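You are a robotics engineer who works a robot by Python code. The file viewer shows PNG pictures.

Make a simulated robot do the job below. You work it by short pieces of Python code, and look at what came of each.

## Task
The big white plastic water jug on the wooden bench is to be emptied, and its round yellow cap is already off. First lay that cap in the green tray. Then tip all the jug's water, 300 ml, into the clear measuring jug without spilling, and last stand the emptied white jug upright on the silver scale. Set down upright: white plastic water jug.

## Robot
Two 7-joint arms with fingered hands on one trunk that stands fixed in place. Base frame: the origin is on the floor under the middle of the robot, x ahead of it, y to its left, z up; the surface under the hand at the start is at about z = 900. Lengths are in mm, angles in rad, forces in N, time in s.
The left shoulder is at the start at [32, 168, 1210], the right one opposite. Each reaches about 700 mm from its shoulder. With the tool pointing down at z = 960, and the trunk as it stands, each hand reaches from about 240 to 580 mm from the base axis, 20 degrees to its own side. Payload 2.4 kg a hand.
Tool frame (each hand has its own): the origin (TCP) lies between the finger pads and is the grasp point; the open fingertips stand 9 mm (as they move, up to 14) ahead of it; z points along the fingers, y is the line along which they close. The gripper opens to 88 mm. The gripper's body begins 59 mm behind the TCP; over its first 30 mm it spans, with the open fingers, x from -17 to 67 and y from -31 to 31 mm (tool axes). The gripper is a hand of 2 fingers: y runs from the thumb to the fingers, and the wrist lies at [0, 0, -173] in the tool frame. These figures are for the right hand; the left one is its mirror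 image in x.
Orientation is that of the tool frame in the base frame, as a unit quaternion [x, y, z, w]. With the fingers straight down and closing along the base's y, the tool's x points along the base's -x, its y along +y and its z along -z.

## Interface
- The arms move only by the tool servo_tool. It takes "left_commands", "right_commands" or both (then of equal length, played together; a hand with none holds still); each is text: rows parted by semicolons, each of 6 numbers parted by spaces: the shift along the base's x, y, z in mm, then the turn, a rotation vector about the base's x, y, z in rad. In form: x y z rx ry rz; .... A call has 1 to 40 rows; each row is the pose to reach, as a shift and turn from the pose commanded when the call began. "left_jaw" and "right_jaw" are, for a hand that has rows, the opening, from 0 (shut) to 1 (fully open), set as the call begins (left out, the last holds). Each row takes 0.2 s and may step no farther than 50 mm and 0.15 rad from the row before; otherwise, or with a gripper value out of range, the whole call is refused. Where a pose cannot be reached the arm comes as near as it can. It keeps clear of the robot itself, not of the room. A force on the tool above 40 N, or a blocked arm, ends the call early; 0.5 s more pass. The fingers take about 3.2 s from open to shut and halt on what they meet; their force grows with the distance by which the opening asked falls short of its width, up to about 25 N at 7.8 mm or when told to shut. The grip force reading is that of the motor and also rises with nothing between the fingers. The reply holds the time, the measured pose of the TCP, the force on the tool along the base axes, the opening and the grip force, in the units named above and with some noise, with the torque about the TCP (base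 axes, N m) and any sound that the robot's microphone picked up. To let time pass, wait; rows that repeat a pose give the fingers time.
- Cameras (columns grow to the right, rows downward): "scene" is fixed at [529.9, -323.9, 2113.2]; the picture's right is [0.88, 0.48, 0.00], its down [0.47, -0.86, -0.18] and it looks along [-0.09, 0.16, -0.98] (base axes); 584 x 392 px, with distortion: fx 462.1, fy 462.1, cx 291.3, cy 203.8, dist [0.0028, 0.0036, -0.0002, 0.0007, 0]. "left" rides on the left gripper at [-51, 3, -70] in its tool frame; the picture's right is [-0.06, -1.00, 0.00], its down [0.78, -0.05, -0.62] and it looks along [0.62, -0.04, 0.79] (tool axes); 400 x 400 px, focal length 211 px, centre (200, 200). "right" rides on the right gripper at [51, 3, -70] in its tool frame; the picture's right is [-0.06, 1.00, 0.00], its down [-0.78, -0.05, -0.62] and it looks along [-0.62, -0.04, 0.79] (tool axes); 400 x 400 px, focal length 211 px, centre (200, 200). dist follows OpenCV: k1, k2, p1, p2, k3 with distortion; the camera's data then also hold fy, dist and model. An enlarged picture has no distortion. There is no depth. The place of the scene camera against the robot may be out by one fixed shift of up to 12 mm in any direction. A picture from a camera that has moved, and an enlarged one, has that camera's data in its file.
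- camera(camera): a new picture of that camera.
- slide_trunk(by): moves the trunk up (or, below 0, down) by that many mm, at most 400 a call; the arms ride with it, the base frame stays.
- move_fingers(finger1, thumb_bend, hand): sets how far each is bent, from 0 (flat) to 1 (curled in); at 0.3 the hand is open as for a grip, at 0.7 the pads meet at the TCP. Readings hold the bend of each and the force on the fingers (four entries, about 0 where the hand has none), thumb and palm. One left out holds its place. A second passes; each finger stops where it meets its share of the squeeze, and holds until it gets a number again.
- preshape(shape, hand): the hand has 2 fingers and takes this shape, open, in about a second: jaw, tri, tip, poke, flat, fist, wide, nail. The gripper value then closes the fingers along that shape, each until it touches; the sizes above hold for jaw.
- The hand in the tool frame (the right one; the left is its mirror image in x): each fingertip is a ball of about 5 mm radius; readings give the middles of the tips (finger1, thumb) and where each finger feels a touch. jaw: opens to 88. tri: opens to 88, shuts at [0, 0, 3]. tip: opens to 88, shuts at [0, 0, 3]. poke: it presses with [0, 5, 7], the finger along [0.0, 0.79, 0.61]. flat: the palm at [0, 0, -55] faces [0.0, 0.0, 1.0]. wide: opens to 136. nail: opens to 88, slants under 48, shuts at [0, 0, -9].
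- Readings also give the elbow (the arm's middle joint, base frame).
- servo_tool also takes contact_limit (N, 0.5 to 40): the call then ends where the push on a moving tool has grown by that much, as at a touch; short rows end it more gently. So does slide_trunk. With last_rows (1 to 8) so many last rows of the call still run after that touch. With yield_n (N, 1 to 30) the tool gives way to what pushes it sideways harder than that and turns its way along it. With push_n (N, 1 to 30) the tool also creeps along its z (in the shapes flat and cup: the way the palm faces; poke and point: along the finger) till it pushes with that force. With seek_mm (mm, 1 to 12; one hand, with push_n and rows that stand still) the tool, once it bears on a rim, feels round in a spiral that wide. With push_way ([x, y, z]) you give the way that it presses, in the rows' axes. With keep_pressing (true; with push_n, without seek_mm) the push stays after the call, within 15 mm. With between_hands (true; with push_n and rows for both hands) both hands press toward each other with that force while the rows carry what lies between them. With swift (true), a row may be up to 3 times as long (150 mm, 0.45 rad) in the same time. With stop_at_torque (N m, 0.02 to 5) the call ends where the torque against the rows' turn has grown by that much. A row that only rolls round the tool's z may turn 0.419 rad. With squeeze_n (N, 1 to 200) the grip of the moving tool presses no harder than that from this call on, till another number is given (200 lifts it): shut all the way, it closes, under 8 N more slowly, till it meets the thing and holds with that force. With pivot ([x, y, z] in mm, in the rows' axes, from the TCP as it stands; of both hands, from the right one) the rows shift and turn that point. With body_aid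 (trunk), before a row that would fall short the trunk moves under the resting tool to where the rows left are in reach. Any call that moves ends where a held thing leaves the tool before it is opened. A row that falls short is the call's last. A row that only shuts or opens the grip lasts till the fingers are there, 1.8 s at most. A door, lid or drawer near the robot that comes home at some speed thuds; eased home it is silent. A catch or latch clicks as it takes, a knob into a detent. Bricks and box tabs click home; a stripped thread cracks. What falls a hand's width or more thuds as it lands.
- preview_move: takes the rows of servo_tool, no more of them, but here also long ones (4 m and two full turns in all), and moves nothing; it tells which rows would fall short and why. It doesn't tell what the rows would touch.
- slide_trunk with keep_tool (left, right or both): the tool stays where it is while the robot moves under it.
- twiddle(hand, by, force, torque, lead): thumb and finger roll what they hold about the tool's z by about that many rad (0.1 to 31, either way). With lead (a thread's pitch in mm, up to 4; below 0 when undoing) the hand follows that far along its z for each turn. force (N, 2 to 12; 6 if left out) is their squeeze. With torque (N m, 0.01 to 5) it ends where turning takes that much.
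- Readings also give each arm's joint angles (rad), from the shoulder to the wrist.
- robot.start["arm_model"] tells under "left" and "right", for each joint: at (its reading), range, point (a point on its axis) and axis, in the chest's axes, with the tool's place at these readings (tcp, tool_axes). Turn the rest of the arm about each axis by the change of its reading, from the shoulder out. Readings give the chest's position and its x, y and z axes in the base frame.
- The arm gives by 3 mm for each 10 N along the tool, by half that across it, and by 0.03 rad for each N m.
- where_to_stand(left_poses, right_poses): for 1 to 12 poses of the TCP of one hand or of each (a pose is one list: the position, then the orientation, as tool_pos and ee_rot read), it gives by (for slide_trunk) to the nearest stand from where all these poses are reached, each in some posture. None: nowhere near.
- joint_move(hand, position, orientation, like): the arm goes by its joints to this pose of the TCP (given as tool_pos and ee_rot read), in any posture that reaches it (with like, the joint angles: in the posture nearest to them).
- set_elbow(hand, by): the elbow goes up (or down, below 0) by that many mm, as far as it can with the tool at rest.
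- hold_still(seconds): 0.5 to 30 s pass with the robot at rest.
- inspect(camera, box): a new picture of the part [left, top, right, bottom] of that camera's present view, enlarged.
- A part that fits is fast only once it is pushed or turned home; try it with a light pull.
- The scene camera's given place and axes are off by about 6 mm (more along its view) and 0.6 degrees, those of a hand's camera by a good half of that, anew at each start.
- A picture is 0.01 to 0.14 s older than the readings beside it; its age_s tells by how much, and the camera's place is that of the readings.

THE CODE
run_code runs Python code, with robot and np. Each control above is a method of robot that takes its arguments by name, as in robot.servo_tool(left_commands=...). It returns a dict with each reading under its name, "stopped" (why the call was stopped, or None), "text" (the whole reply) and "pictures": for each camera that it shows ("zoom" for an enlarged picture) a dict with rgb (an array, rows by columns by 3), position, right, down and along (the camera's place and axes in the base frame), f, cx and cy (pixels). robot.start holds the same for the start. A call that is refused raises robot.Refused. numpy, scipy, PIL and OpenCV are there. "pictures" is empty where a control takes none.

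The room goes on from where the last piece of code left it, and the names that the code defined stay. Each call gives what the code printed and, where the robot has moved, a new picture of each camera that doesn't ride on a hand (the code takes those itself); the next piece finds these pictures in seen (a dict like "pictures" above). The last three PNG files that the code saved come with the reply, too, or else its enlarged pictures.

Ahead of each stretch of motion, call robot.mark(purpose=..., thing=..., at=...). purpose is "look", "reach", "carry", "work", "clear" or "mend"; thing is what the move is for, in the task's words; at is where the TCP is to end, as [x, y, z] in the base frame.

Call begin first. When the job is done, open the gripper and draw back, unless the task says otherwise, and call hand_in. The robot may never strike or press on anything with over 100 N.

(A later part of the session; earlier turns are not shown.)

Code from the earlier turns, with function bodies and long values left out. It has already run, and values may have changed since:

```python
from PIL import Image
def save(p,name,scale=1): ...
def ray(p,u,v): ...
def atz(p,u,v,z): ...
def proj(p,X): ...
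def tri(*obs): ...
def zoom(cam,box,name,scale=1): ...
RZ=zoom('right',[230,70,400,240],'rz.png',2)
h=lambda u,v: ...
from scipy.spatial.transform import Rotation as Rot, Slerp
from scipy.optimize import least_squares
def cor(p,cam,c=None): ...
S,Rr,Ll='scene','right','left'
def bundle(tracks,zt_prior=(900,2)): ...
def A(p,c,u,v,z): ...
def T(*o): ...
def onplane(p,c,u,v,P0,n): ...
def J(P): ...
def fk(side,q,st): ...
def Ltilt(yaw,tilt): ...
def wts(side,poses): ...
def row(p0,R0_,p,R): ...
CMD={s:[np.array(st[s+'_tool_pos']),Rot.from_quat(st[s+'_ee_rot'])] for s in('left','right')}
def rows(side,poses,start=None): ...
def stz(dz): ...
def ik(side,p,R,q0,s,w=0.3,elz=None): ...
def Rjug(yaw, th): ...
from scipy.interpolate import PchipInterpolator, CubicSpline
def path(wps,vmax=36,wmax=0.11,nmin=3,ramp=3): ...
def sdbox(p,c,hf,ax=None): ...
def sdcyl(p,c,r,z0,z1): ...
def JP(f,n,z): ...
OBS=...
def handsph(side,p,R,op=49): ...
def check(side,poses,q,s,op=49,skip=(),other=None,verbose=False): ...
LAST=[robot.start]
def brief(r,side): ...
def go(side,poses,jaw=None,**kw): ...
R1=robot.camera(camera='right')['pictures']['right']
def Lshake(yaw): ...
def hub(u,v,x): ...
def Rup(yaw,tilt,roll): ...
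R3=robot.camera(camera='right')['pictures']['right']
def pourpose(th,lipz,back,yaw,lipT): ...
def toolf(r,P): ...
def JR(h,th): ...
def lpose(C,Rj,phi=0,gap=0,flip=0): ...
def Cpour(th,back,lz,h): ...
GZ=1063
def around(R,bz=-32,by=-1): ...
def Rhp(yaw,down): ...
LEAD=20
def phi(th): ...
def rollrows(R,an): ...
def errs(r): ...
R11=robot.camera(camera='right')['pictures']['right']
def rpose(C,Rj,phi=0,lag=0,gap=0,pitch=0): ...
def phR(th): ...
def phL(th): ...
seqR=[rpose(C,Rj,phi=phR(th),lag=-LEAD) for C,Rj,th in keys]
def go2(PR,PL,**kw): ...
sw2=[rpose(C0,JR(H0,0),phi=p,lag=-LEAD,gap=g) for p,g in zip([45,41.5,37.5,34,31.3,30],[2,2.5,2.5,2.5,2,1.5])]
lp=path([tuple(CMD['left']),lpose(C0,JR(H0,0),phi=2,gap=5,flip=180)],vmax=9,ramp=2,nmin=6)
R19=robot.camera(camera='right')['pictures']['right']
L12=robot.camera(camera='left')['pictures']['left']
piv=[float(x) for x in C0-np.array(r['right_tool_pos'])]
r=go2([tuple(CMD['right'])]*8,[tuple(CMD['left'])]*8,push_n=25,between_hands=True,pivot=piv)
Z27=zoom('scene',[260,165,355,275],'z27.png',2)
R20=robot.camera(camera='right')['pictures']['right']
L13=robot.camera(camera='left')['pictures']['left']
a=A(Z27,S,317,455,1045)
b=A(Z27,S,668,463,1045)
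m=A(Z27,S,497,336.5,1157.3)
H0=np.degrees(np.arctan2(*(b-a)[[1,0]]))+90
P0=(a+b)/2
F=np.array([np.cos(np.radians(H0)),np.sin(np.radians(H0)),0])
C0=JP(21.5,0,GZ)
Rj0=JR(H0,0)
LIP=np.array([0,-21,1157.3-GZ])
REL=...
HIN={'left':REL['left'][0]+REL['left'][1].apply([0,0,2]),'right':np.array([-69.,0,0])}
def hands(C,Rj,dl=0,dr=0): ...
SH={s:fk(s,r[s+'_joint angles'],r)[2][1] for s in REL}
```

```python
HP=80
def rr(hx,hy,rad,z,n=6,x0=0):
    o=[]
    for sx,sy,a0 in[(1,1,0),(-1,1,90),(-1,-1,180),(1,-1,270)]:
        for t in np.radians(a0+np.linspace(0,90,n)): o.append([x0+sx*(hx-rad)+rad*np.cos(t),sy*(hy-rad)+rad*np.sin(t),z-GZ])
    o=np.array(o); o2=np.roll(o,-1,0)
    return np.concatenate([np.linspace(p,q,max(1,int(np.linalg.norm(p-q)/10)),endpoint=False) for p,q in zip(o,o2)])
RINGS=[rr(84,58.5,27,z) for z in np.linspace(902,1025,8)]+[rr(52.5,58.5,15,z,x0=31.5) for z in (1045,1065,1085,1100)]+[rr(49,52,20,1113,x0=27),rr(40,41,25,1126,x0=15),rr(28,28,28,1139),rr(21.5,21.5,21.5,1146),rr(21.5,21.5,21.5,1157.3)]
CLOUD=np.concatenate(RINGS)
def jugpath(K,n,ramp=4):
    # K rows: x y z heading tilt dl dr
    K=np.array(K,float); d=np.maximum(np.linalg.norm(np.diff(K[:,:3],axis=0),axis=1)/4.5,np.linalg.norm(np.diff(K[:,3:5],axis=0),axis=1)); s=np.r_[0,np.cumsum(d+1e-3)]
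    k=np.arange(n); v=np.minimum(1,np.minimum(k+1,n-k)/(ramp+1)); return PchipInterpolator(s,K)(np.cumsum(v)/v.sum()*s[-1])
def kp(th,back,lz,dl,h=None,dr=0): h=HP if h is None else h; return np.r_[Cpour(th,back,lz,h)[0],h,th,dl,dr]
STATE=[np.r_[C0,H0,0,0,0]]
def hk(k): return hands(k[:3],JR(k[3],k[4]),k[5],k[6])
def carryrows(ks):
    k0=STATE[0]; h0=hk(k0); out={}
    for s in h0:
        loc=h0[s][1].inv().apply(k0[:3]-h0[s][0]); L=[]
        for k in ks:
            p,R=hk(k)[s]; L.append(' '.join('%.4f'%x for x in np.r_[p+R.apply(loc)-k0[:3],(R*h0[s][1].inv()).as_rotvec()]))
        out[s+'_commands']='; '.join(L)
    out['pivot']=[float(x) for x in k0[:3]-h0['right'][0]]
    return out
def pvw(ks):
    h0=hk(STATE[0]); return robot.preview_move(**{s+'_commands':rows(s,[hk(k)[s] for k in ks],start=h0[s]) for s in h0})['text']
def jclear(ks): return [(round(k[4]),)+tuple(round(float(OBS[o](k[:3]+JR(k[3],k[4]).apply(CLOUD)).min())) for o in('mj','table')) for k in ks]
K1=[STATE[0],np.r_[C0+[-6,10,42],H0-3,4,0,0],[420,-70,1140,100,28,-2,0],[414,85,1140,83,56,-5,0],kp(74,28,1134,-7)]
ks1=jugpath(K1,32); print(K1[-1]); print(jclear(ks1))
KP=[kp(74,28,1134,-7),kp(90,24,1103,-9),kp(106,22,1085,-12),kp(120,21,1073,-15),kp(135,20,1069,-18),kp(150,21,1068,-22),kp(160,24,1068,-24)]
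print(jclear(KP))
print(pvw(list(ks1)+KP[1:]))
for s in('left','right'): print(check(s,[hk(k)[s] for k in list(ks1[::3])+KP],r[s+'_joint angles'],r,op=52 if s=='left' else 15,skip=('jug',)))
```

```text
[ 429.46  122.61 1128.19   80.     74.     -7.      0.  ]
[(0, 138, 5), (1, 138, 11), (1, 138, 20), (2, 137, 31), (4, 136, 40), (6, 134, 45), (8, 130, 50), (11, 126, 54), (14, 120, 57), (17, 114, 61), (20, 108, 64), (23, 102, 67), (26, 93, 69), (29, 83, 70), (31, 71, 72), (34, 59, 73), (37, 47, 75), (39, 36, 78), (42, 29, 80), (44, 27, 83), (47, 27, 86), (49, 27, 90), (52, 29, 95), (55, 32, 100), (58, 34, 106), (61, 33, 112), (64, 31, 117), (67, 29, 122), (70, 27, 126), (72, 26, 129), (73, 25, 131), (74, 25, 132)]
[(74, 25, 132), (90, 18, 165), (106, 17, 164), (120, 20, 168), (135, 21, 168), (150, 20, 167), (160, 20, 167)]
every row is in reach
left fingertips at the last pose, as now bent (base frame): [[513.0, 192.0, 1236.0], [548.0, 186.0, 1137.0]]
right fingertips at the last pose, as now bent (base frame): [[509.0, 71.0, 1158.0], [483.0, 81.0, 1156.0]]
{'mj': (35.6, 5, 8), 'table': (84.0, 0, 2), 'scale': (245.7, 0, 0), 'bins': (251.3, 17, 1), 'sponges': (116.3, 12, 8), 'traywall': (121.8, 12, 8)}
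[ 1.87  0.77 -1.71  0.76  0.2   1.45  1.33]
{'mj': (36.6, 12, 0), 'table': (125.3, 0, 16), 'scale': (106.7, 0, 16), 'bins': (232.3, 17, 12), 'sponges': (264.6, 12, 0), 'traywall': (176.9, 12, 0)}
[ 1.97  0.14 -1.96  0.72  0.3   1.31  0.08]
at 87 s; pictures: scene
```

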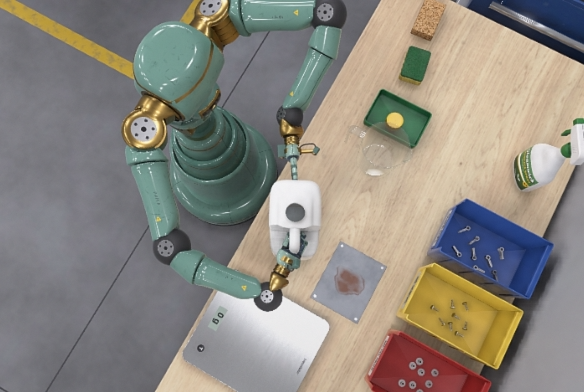

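```python
def report(r):
    h=hk(STATE[0]); print('t',r['clock'],'stopped',r['stopped'],'state',STATE[0])
    for s in h:
        print(' ',s,'err',np.array(r[s+'_tool_pos'])-h[s][0],np.degrees((Rot.from_quat(r[s+'_ee_rot'])*h[s][1].inv()).as_rotvec()),'F',r[s+'_contact_force'],r.get(s+'_mean force'),'T',r[s+'_torque'],'ff',r[s+'_finger forces'],'touch',r.get(s+'_touch'),'tips',r[s+'_fingertips'],'q',r[s+'_joint angles'])
    if r.get('left_mean force'): print('  weight',-(r['left_mean force'][2]+r['right_mean force'][2]))
def carry(ks,push=25):
    r=robot.servo_tool(**carryrows(ks),push_n=push,between_hands=True); LAST[0]=r
    if r['stopped'] is None: STATE[0]=np.array(ks[-1])
    else:
        print(r['text']); c=[STATE[0]]+list(ks)
        d=[np.linalg.norm(hk(k)['right'][0]-r['right_tool_pos'])+200*(hk(k)['right'][1]*Rot.from_quat(r['right_ee_rot']).inv()).magnitude() for k in c]; STATE[0]=np.array(c[int(np.argmin(d))])
    report(r); return r
def good(r):
    h=hk(STATE[0]); f=r['left_finger forces']
    return r['stopped'] is None and min(f[0],f[4])>5 and all(np.linalg.norm(np.array(r[s+'_tool_pos'])-h[s][0])<9 for s in h)
def look(tag,box=[290,90,440,200]):
    z=zoom('scene',box,'z%s.png'%tag,2)
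    a=robot.camera(camera='right')['pictures']['right']; save(a,'r%s.png'%tag,2)
    b=robot.camera(camera='left')['pictures']['left']; save(b,'l%s.png'%tag,2); return z,a,b
robot.mark(purpose='carry',thing='white plastic water jug',at=[float(x) for x in hk(K1[-1])['right'][0]])
r=carry(jugpath(K1[:2],6,2))
if good(r): r=carry(jugpath([K1[1],[425,-100,1135,103,26,-2,0],[415,-60,1140,97,42,-3,0]],15,3))
Z28,R21,L14=look('28',[255,120,405,250])
```

```text
t 88.3 stopped None state [ 443.7  -162.03 1105.    114.83    4.      0.      0.  ]
  left err [ 0.58  0.42 -0.26] [-0.25 -0.2   0.27] F [-12.7, 22.0, -4.9] None T [-0.09, -0.14, -0.03] ff [10.7, 0.1, 0.1, 0.1, 14.1, 0.0] touch [[2.5, 54.7, 5.0], [1.8, -53.7, 6.2]] tips [[-0.3, 51.4, 1.8], [-0.4, -51.2, 3.3]] q [2.07, 0.583, -2.075, 2.201, -0.545, -0.611, -0.737]
  right err [-0.91 -2.06 -0.89] [ 0.28 -0.11 -0.02] F [12.6, -22.2, -0.3] None T [0.03, -0.04, 0.32] ff [3.1, 0.1, 0.0, 0.1, 38.0, 4.2] touch [[-1.5, 15.2, -47.8], [-0.5, -10.4, -12.9]] tips [[-0.8, -14.6, -29.4], [-0.3, 6.7, -14.4]] q [1.494, 0.976, -1.234, 1.236, -0.23, 1.316, -2.578]
t 91.8 stopped None state [ 415.  -60. 1140.   97.   42.   -3.    0.]
  left err [ 0.89  1.35 -1.31] [-0.35 -0.67  0.81] F [-5.8, 22.6, -2.5] None T [-0.07, -0.27, 0.06] ff [10.1, 0.1, 0.0, 0.0, 12.9, 0.1] touch [[-0.2, 48.4, 8.2], [1.9, -50.8, 7.3]] tips [[0.2, 45.0, 4.6], [0.2, -48.5, 3.3]] q [1.522, 1.061, -1.276, 2.072, -0.429, 0.452, -0.37]
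  right err [-0.51 -1.05  0.07] [ 0.73 -0.08  0.17] F [5.6, -22.7, -3.8] None T [0.26, -0.04, 0.37] ff [4.6, 0.0, 0.0, 0.1, 36.6, 3.7] touch [[-1.6, 14.9, -47.6], [0.7, -10.4, -13.5]] tips [[0.8, -14.7, -29.1], [-0.7, 6.3, -13.3]] q [1.845, 1.068, -1.515, 1.813, -0.553, 0.747, -1.466]
at 92 s; pictures: scene, z28.png, r28.png, l28.png
```

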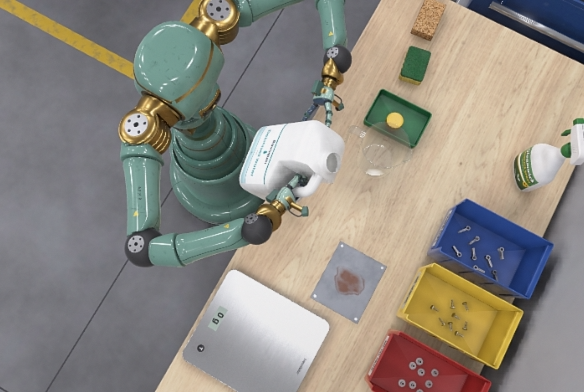

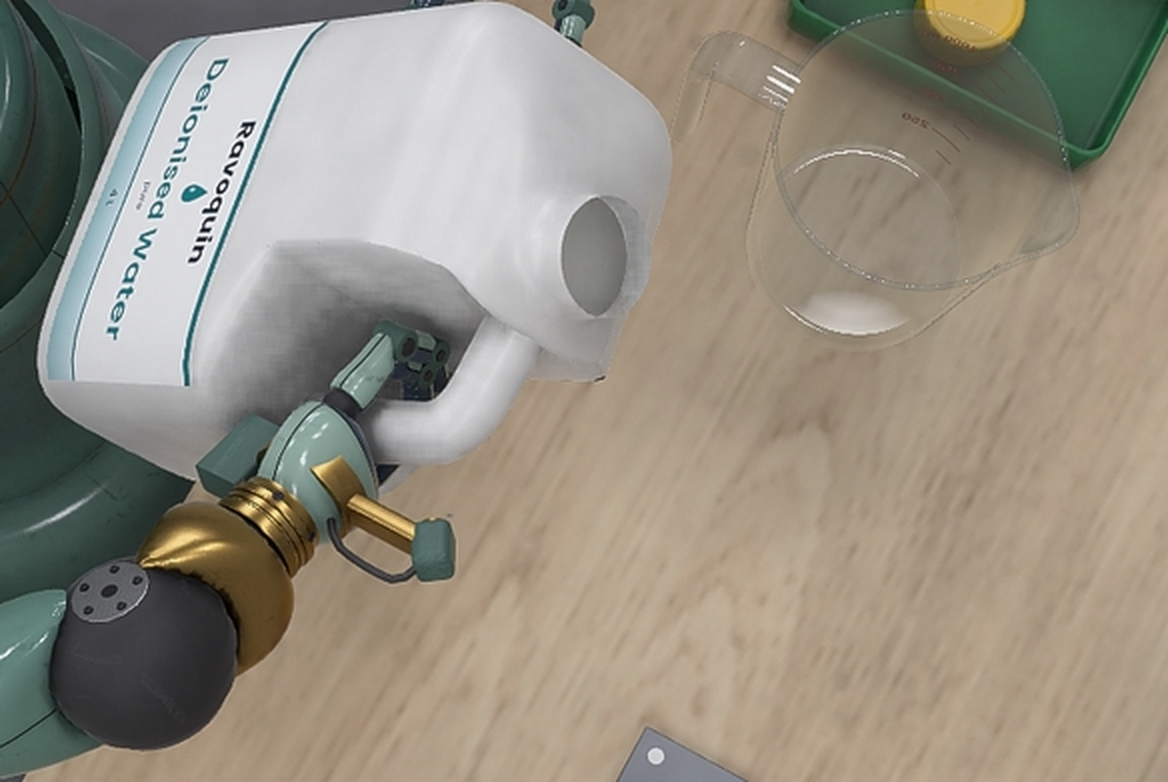

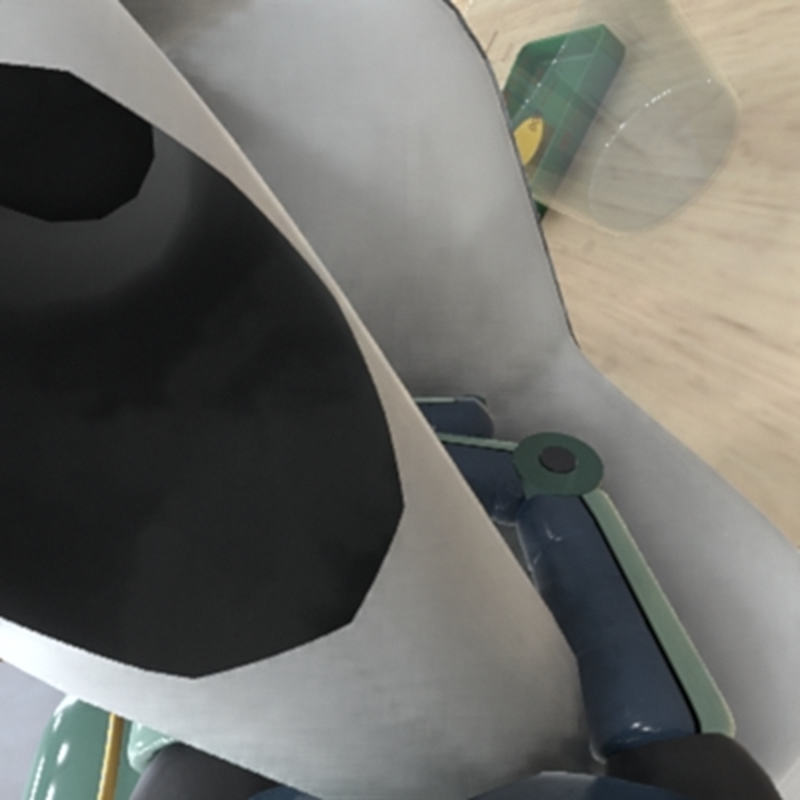

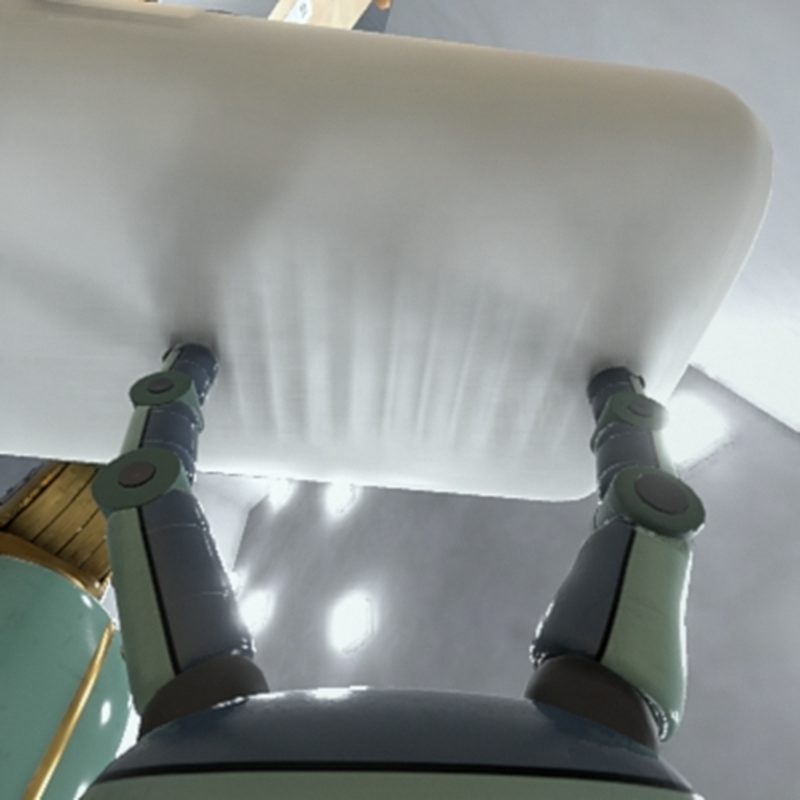

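```python
from PIL import ImageDraw
def overlay(p,cam,k,name,extra=None):
    im=Image.fromarray(np.asarray(p['rgb']).astype(np.uint8)); im=im.resize((im.width*2,im.height*2),Image.LANCZOS); d=ImageDraw.Draw(im)
    for ring in [RINGS[i] for i in (0,7,11,16)]:
        uv=2*proj(cor(p,cam),k[:3]+JR(k[3],k[4]).apply(ring))
        for u,v in uv: d.ellipse([u-1.5,v-1.5,u+1.5,v+1.5],fill=(255,0,0))
    im.save(name)
r=robot.hold_still(seconds=0.5); LAST[0]=r; report(r); print(r['left_bend'],r['left_gripper_width'],r['left_grasp_force'])
Z29,R22,L15=look('29',[255,120,405,250]); overlay(Z29,S,STATE[0],'z29.png')
```

```text
t 92.3 stopped None state [ 415.  -60. 1140.   97.   42.   -3.    0.]
  left err [ 1.29  1.45 -1.11] [-0.36 -0.52  0.81] F [-4.8, 21.6, -3.1] [-5.35, 22.43, -2.11] T [-0.09, -0.26, 0.15] ff [9.4, 0.0, 0.0, 0.0, 12.8, 0.0] touch [[0.1, 49.9, 7.8], [0.8, -52.6, 5.8]] tips [[0.8, 47.6, 3.9], [0.1, -49.7, 2.6]] q [1.522, 1.061, -1.274, 2.07, -0.429, 0.452, -0.37]
  right err [-1.31  0.15 -1.03] [ 0.69 -0.05  0.33] F [4.8, -22.5, -3.5] [5.52, -21.99, -3.64] T [0.25, -0.04, 0.39] ff [5.4, 0.1, 0.0, 0.0, 34.9, 1.7] touch [[-2.1, 15.0, -47.4], [0.1, -11.8, -13.8]] tips [[0.8, -14.7, -29.1], [-0.7, 6.3, -13.3]] q [1.845, 1.068, -1.515, 1.817, -0.553, 0.745, -1.466]
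  weight 5.75
[0.31, 0.31] 87.6 0.1
at 92 s; pictures: scene, r29.png, l29.png, z29.png
```

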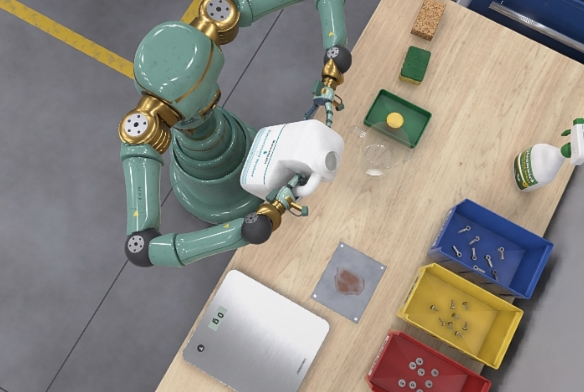

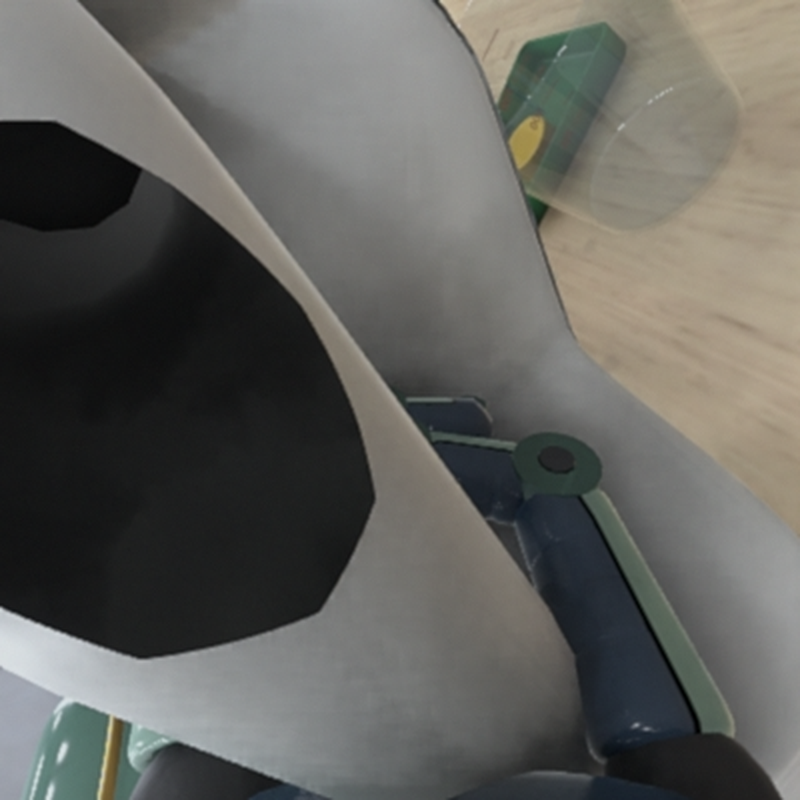

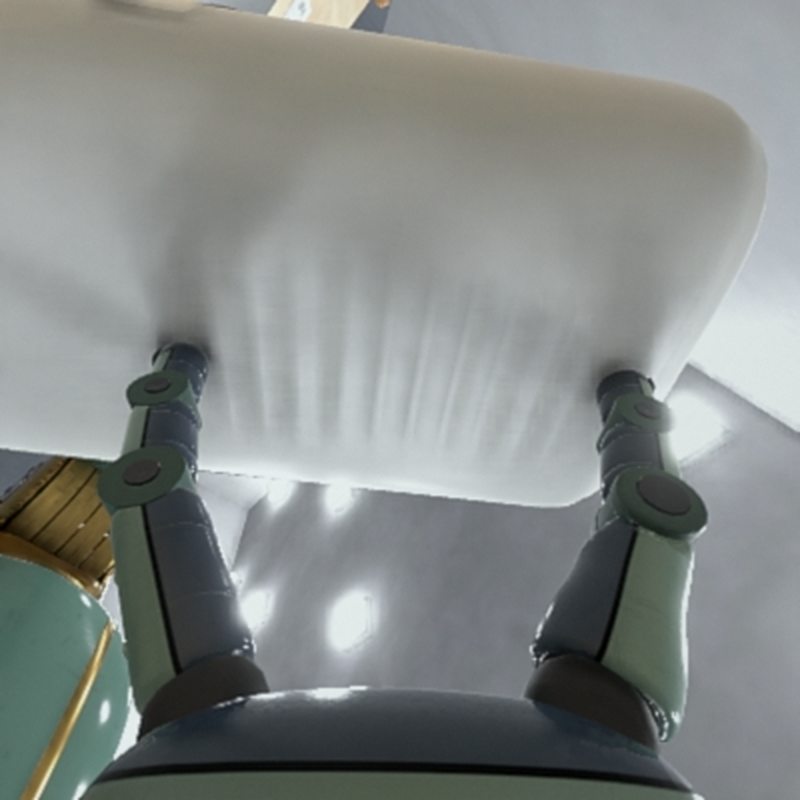

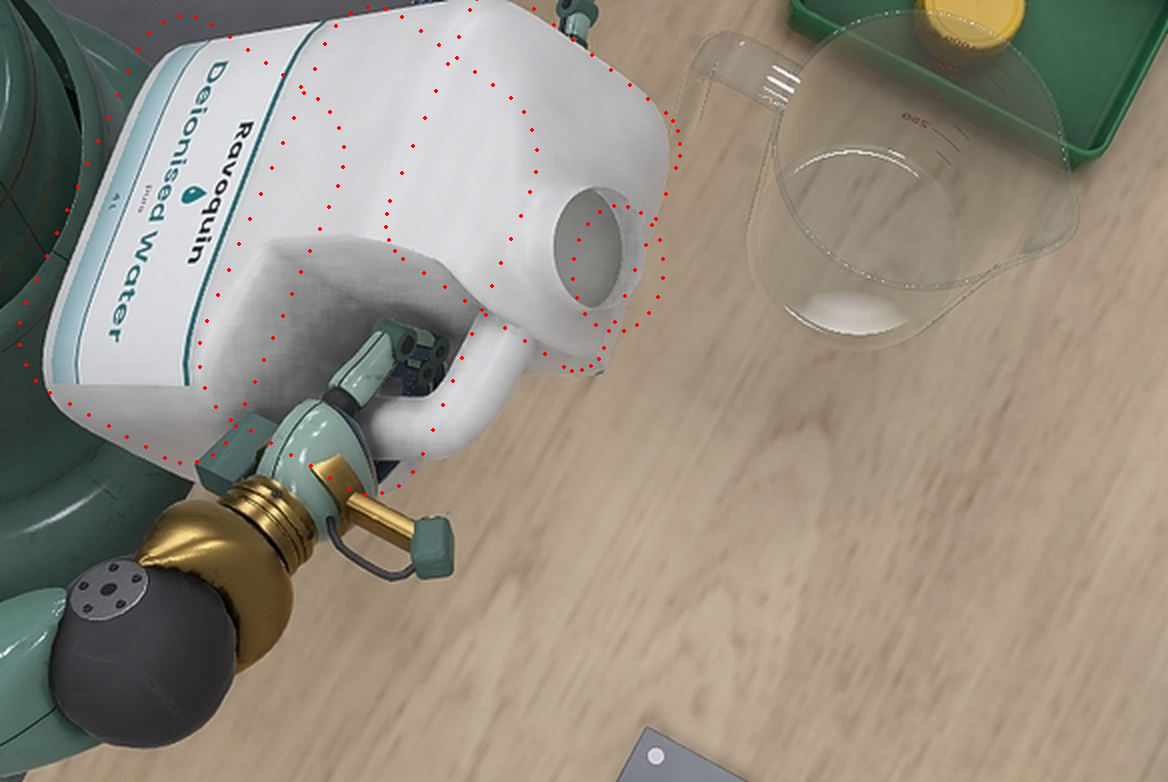

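```python
def carry(ks,push=26,**kw):
    r=robot.servo_tool(**carryrows(ks),push_n=push,between_hands=True,**kw); LAST[0]=r
    if r['stopped'] is None: STATE[0]=np.array(ks[-1])
    else:
        print(r['text']); c=[STATE[0]]+list(ks)
        d=[np.linalg.norm(hk(k)['right'][0]-r['right_tool_pos'])+200*(hk(k)['right'][1]*Rot.from_quat(r['right_ee_rot']).inv()).magnitude() for k in c]; STATE[0]=np.array(c[int(np.argmin(d))])
    report(r); print(r['left_bend'],r['left_gripper_width'],r['left_grasp_force']); return r
ks=jugpath([STATE[0],[410,20,1148,89,56,-4,0],[414,85,1150,83,68,-5,0]],12,3)
kk=ks.copy(); kk[:,4]-=12; print(jclear(kk))
r=carry(ks,squeeze_n=200)
Z30,R23,L16=look('30',[275,85,425,215]); overlay(Z30,S,STATE[0],'z30.png')
```

```text
[(31, 75, 72), (32, 69, 74), (34, 60, 76), (37, 50, 80), (40, 42, 85), (43, 37, 89), (46, 36, 93), (48, 37, 98), (51, 38, 104), (54, 39, 108), (55, 40, 111), (56, 40, 112)]
t 95.2 stopped None state [ 414.   85. 1150.   83.   68.   -5.    0.]
  left err [-3.41  3.83 -1.82] [-0.48  0.02  1.11] F [0.7, 11.7, -1.7] None T [-0.09, 0.14, 0.3] ff [3.4, 0.1, 0.0, 0.0, 8.5, 0.0] touch [[-1.2, 50.1, 5.8], [0.2, -50.5, 5.7]] tips [[-0.7, 50.0, 2.3], [0.1, -49.7, 2.6]] q [1.503, 1.161, -1.178, 1.522, -0.138, 1.346, -0.141]
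  right err [-1.36  1.31 -3.14] [ 0.3  -0.79  0.21] F [-2.0, -11.8, -4.7] None T [0.18, -0.51, 0.19] ff [19.1, 0.0, 0.0, 0.1, 30.0, 5.0] touch [[-1.8, 18.0, -47.0], [2.9, -16.8, -42.1]] tips [[0.1, -12.2, -29.2], [-0.3, 9.3, -12.0]] q [2.258, 0.634, -1.93, 1.906, -0.789, 0.305, -0.457]
[0.29, 0.31] 87.6 0.2
at 95 s; pictures: scene, r30.png, l30.png, z30.png
```

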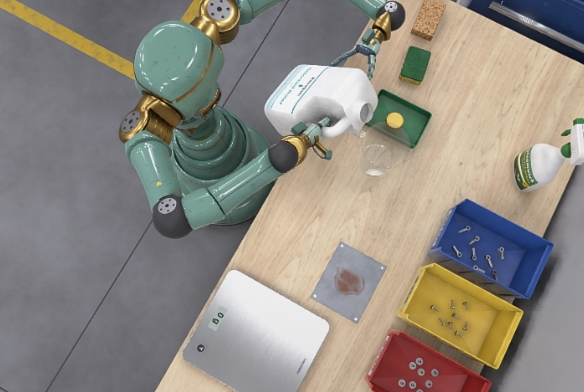

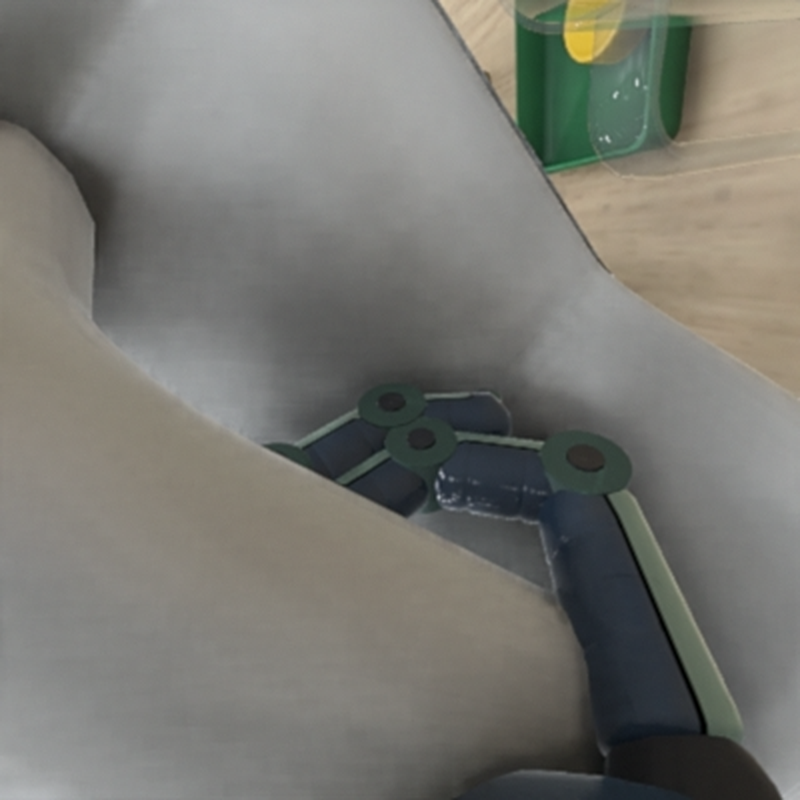

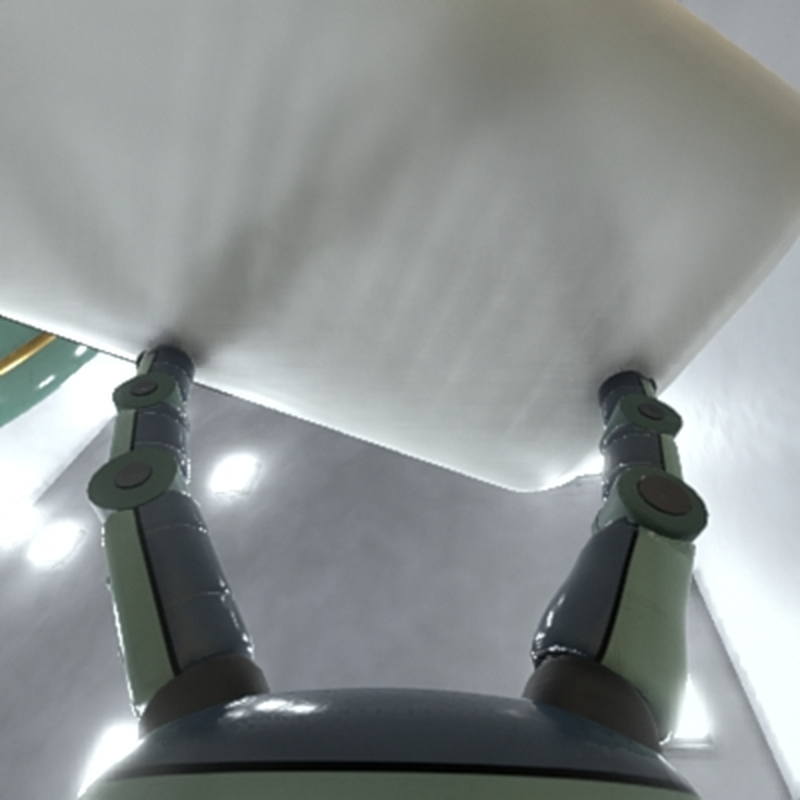

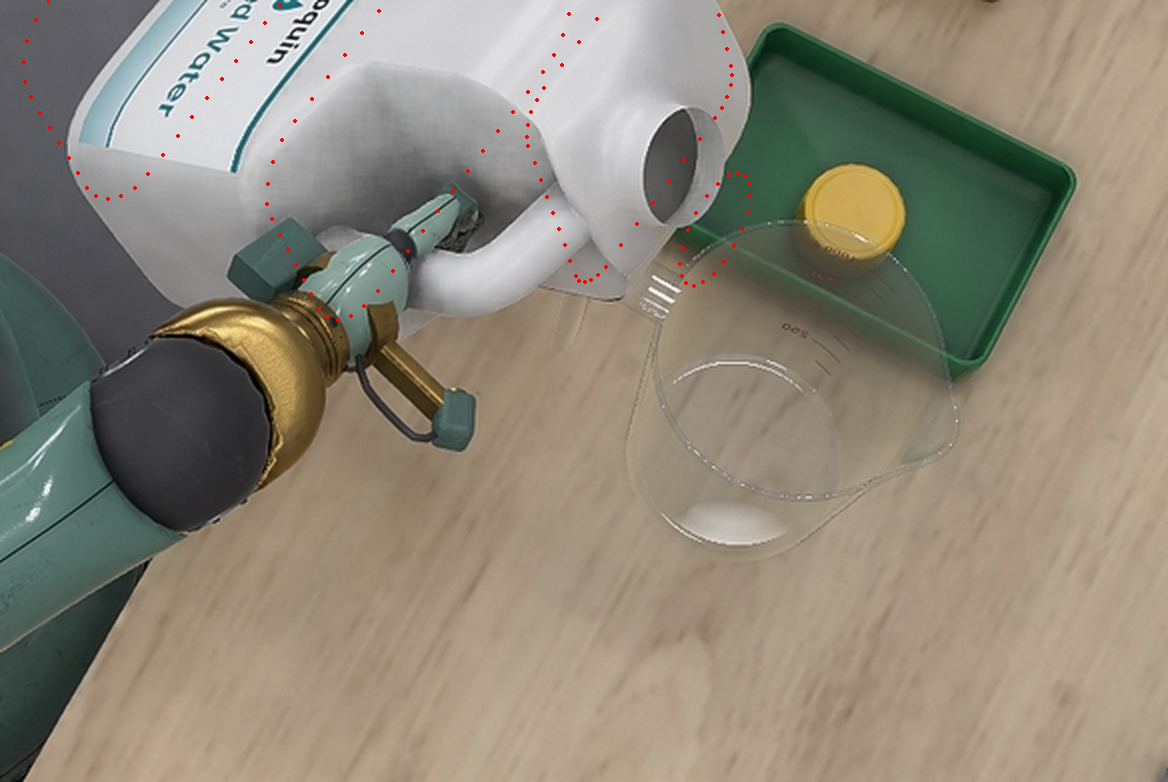

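```python
def jray(p,cam,u,v,Pn,h):
    o,d=ray(cor(p,cam),u/2,v/2); Rj=JR(h,0); C=np.r_[Pn,GZ]+Rj.apply([21.5,0,0]); return Rj.inv().apply(o-C),Rj.inv().apply(d)
def trij(*rs):
    Am=np.zeros((3,3));bm=np.zeros(3)
    for o,d in rs: M=np.eye(3)-np.outer(d,d);Am+=M;bm+=M@o
    X=np.linalg.solve(Am,bm); return X,[float(np.linalg.norm(np.cross(X-o,d))) for o,d in rs]
J0=([496.0,-151.8],127.9); J1=([481.0,-174.8],101.9)
def onN(o,d,n=58.5): return o+d*(n-o[1])/d[1]
print('drop',onN(*jray(RZ,Rr,278,260,*J0)),onN(*jray(R1,Rr,627,302,*J0)))
print('line end',trij(jray(RZ,Rr,130,446,*J0),jray(R3,Rr,356,495,*J0),jray(R11,Rr,397,510,*J1),jray(R1,Rr,546,401,*J0)))
print('line',onN(*jray(R3,Rr,40,560,*J0)),onN(*jray(RZ,Rr,380,245,*J0)))
Z31=zoom('scene',[255,50,405,160],'z31.png',2)
```

```text
drop [  0.85  58.5  -80.01] [  0.75  58.5  -82.73]
line end (array([-74.85,  50.66, -50.23]), [2.0058229098605085, 2.4713850220668836, 0.7774554376464328, 0.9758888390562684])
line [ 48.6   58.5  -55.62] [ 24.42  58.5  -46.84]
at 95 s; pictures: z31.png
```

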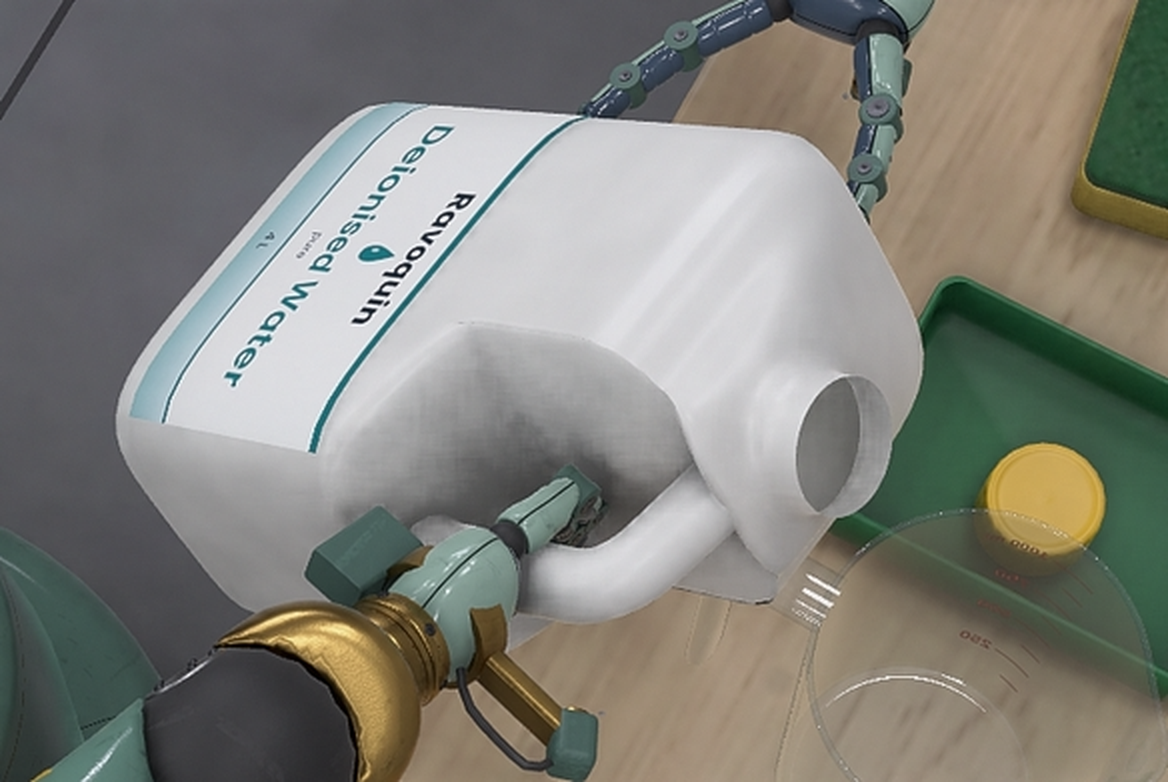

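```python
FEAT=dict(mouth=[0,0,94.3],nN=[-21.5,58.5,-18],nF=[-21.5,-58.5,-18],drop=[0,58.5,-80],lend=[-75,50.7,-49],lfront=[75,50.7,-49])
def fitjug(obs,r,C,Rj,usetip=True):
    pl=np.array(r['left_tool_pos']);Rl=Rot.from_quat(r['left_ee_rot']); pr=np.array(r['right_tool_pos']);Rr_=Rot.from_quat(r['right_ee_rot'])
    tips=pl+Rl.apply(r['left_fingertips']); ring=pr+Rr_.apply([0,0,-47])
    def f(x):
        c=x[:3];R=Rot.from_rotvec(x[3:])*Rj; o=[]
        for nm,p,cam,u,v in obs: o+=list((proj(cor(p,cam),c+R.apply(FEAT[nm]))-[u/2,v/2])/p['f']/(0.0015 if cam==S else 0.04))
        if usetip: o.append((R.inv().apply(tips[1]-c)[0]-87.5)/2)
        q=R.inv().apply(ring-c); o+=[(q[0]+69)/4,q[1]/2.5]
        return o
    s=least_squares(f,np.r_[C,0,0,0],x_scale=[100]*3+[1]*3); c=s.x[:3];R=Rot.from_rotvec(s.x[3:])*Rj
    print('res',s.fun); print('C',c,'heading,pitch,tilt',R.as_euler('ZYX',degrees=True),'mouth',c+R.apply(FEAT['mouth']),'lip',c+R.apply(LIP))
    print('tips in jug',R.inv().apply(tips-c),'ring',R.inv().apply(ring-c))
    print('clear',{o:round(float(OBS[o](c+R.apply(CLOUD)).min())) for o in('mj','table')})
    return c,R
k=STATE[0]
Cj,Rjn=fitjug([('mouth',Z31,S,843,446),('nN',Z31,S,460,322),('drop',Z31,S,374,254),('lend',Z31,S,313,452),('nF',R23,Rr,610,273)],r,k[:3],JR(k[3],k[4]-20))
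print(2*proj(cor(Z31,S),Cj+Rjn.apply(FEAT['lfront'])))
print('bar axis in right tool',Rot.from_quat(r['right_ee_rot']).inv().apply(Rjn.apply([0,0,1])))
print('left tool axes in jug',(Rjn.inv()*Rot.from_quat(r['left_ee_rot'])).as_matrix().T)
```

```text
res [ 0.17  0.13  0.12 -0.21 -0.09 -0.04 -0.66  0.01 -0.19 -0.74 -0.35  0.47
  0.2 ]
C [ 410.64   88.04 1136.88] heading,pitch,tilt [82.91  3.6  47.9 ] mouth [ 480.56   83.34 1199.99] lip [ 494.41   80.63 1184.44]
tips in jug [[ 87.77  38.36 -57.02]
 [ 86.81   4.66  36.8 ]] ring [-67.12   0.51   4.84]
clear {'mj': 25, 'table': 82}
[581.05 112.76]
bar axis in right tool [ 0.78 -0.62 -0.11]
left tool axes in jug [[-0.07  0.94  0.34]
 [ 0.01  0.35 -0.94]
 [-1.   -0.06 -0.03]]
at 95 s; pictures: none, as the robot has not moved
```

```python
def JR(h,th,pt=0): return Rot.from_euler('ZYX',[h,pt,th],degrees=True)
def hk(k): return hands(k[:3],JR(k[3],k[4],k[7] if len(k)>7 else 0),k[5],k[6])
def rebase(r,C,Rj):
    e=Rj.as_euler('ZYX',degrees=True)
    for s in('left','right'): REL[s]=(Rj.inv().apply(np.array(r[s+'_tool_pos'])-C),Rj.inv()*Rot.from_quat(r[s+'_ee_rot']))
    HIN['left']=REL['left'][0]+REL['left'][1].apply(np.mean(r['left_fingertips'],0))
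    STATE[0]=np.r_[C,e[0],e[2],0,0,e[1]]
rebase(r,Cj,Rjn)
KB=[STATE[0],[402,20,1136,87,40,0,0,2],[415,-90,1115,97,15,0,0,0],[438,-148,1085,105,1,0,0,0],[440,-152,GZ+4,105,0,0,0,0]]
ks=list(jugpath(KB,30,5)); ks+=[ks[-1]]*3
print(jclear(ks[::3])); t=pvw(ks); print(t)
for s in('left','right'): check(s,[hk(k)[s] for k in ks[::3]],r[s+'_joint angles'],r,op=52 if s=='left' else 15,skip=('jug',))
if 'every row is in reach' in t:
    robot.mark(purpose='mend',thing='white plastic water jug',at=[float(x) for x in hk(ks[-1])['right'][0]])
    r=carry(ks,push=20)
    Z32,R24,L17=look('32',[260,160,360,275])
```

```text
[(48, 27, 85), (46, 27, 83), (42, 28, 78), (37, 34, 71), (31, 48, 62), (23, 70, 53), (16, 90, 45), (8, 105, 38), (2, 117, 27), (0, 120, 11), (0, 120, 5)]
every row is in reach
left fingertips at the last pose, as now bent (base frame): [[378.0, -84.0, 1011.0], [412.0, -77.0, 1105.0]]
right fingertips at the last pose, as now bent (base frame): [[451.0, -196.0, 1079.0], [469.0, -182.0, 1064.0]]
{'mj': (34.0, 6, 8), 'table': (101.1, 10, 2), 'scale': (267.5, 10, 0), 'bins': (319.2, 10, 8), 'sponges': (153.3, 0, 8), 'traywall': (148.8, 0, 8)}
{'mj': (69.5, 0, 0), 'table': (143.0, 10, 17), 'scale': (124.7, 10, 17), 'bins': (264.9, 10, 8), 'sponges': (311.0, 0, 0), 'traywall': (218.6, 0, 0)}
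t 102.3 stopped None state [ 440. -152. 1067.  105.   -0.    0.    0.    0.]
  left err [ 4.26 -2.99  0.6 ] [0.17 0.34 0.34] F [-8.9, 18.5, -1.4] [-7.33, 18.26, -1.29] T [-0.35, -0.08, 0.13] ff [5.4, 0.0, 0.0, 0.0, 14.2, 0.1] touch [[1.4, 51.4, 6.3], [1.4, -49.6, 6.1]] tips [[-0.4, 50.5, 2.8], [0.1, -49.7, 2.6]] q [1.777, 0.719, -1.826, 2.101, -0.93, -0.209, -0.295]
  right err [-0.52 -2.79 -0.29] [ 0.28  0.76 -0.04] F [8.5, -18.4, -4.4] [7.16, -18.71, -4.3] T [0.22, -0.09, 0.26] ff [7.7, 0.0, 0.1, 0.0, 26.7, 4.3] touch [[-2.3, 16.9, -48.0], [0.1, -10.7, -14.7]] tips [[-0.2, -12.8, -28.4], [-0.3, 9.3, -12.0]] q [1.381, 1.075, -1.185, 1.421, -0.326, 1.155, -2.293]
  weight 5.59
[0.28, 0.3] 87.7 0.1
at 102 s; pictures: scene, z32.png, r32.png, l32.png
```

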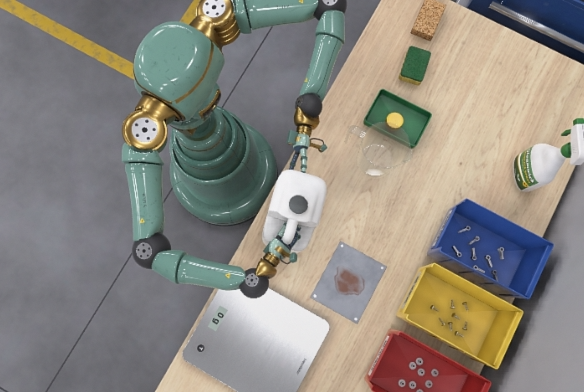

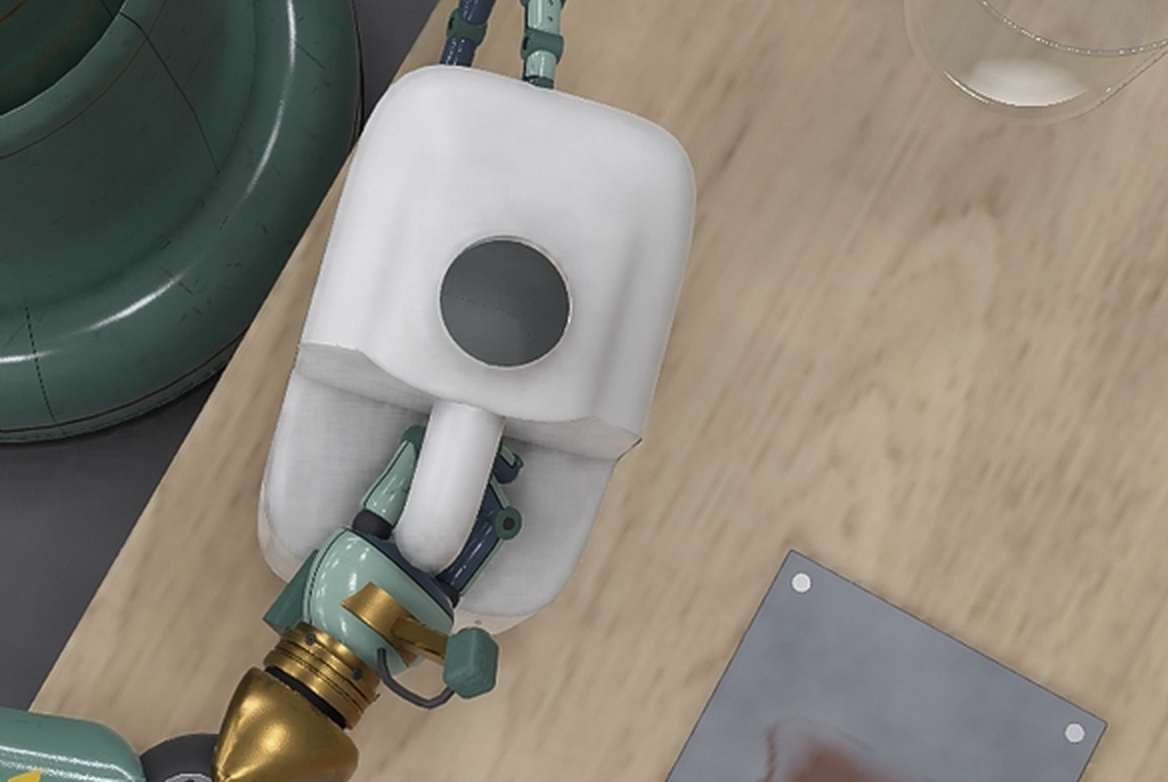

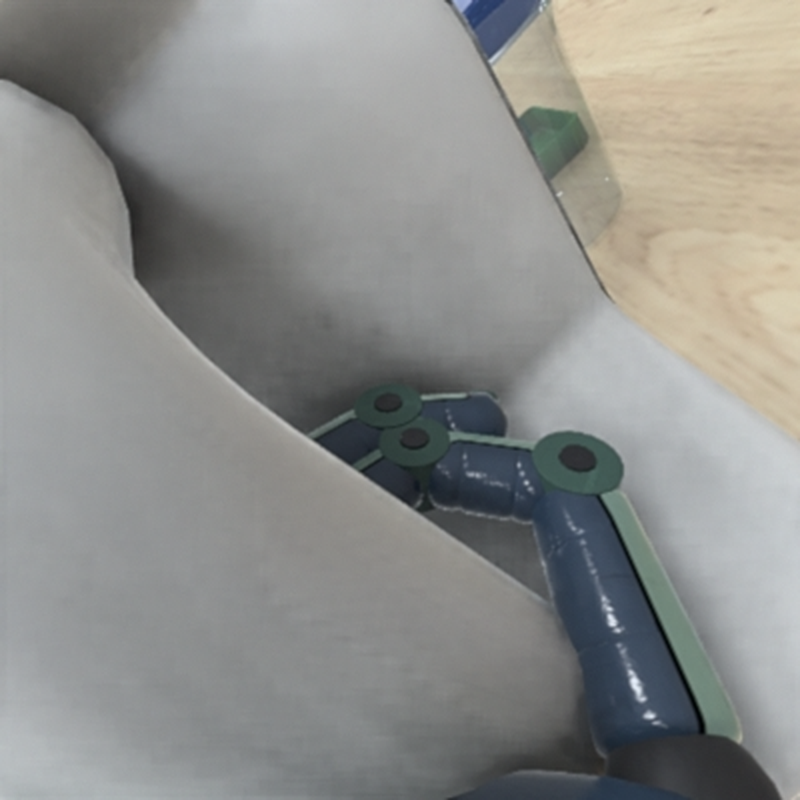

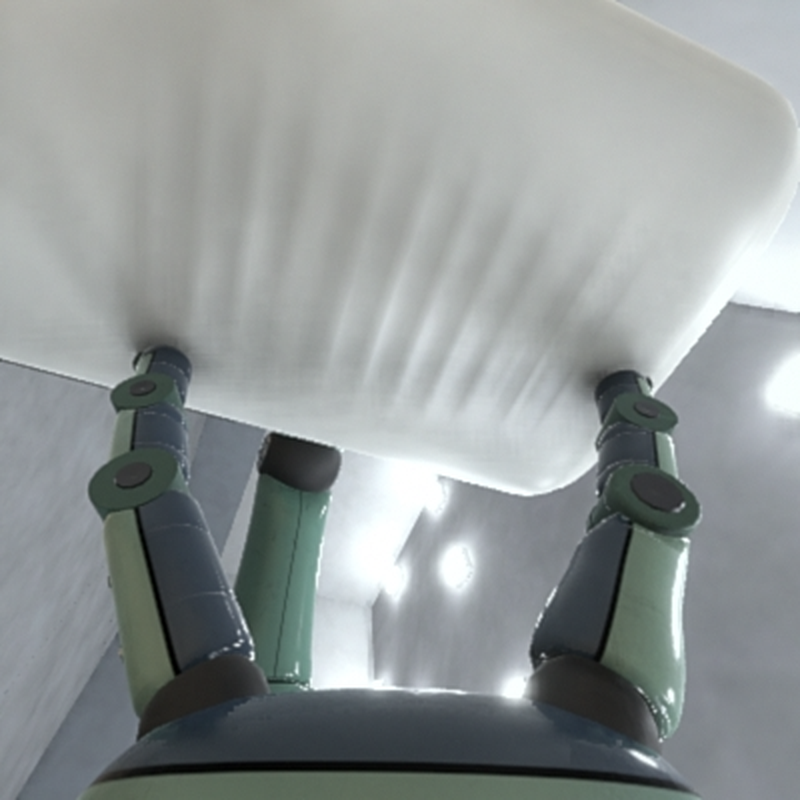

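```python
k=STATE[0].copy(); dz=np.zeros(8); dz[2]=1
r=carry([k-d*dz for d in (1.5,3,4.5,5.5,6,6,6,6)],push=12)
Z33,R25,L18=look('33',[260,160,360,275])
```

```text
t 104.5 stopped None state [ 440. -152. 1061.  105.   -0.    0.    0.    0.]
  left err [ 1.86 -3.19  1.6 ] [0.56 0.23 0.1 ] F [-4.0, 9.9, 2.7] [-5.36, 10.72, 2.04] T [-0.18, -0.09, 0.04] ff [3.8, 0.0, 0.0, 0.0, 7.3, 0.0] touch [[1.3, 50.1, 8.1], [0.9, -50.2, 5.5]] tips [[-0.2, 48.7, 4.2], [0.1, -49.7, 2.6]] q [1.759, 0.719, -1.824, 2.1, -0.944, -0.204, -0.3]
  right err [-0.62 -2.29  1.61] [-0.02  0.6   0.02] F [2.8, -9.9, 1.2] [4.68, -11.57, 0.98] T [0.06, -0.06, 0.26] ff [6.5, 0.1, 0.0, 0.1, 10.2, 3.9] touch [[-2.2, 17.2, -48.4], [0.0, -8.6, -14.3]] tips [[0.0, -11.3, -28.6], [-0.3, 9.9, -11.4]] q [1.374, 1.068, -1.185, 1.41, -0.332, 1.161, -2.302]
  weight -3.02
[0.31, 0.3] 87.6 0.1
at 104 s; pictures: scene, z33.png, r33.png, l33.png
```

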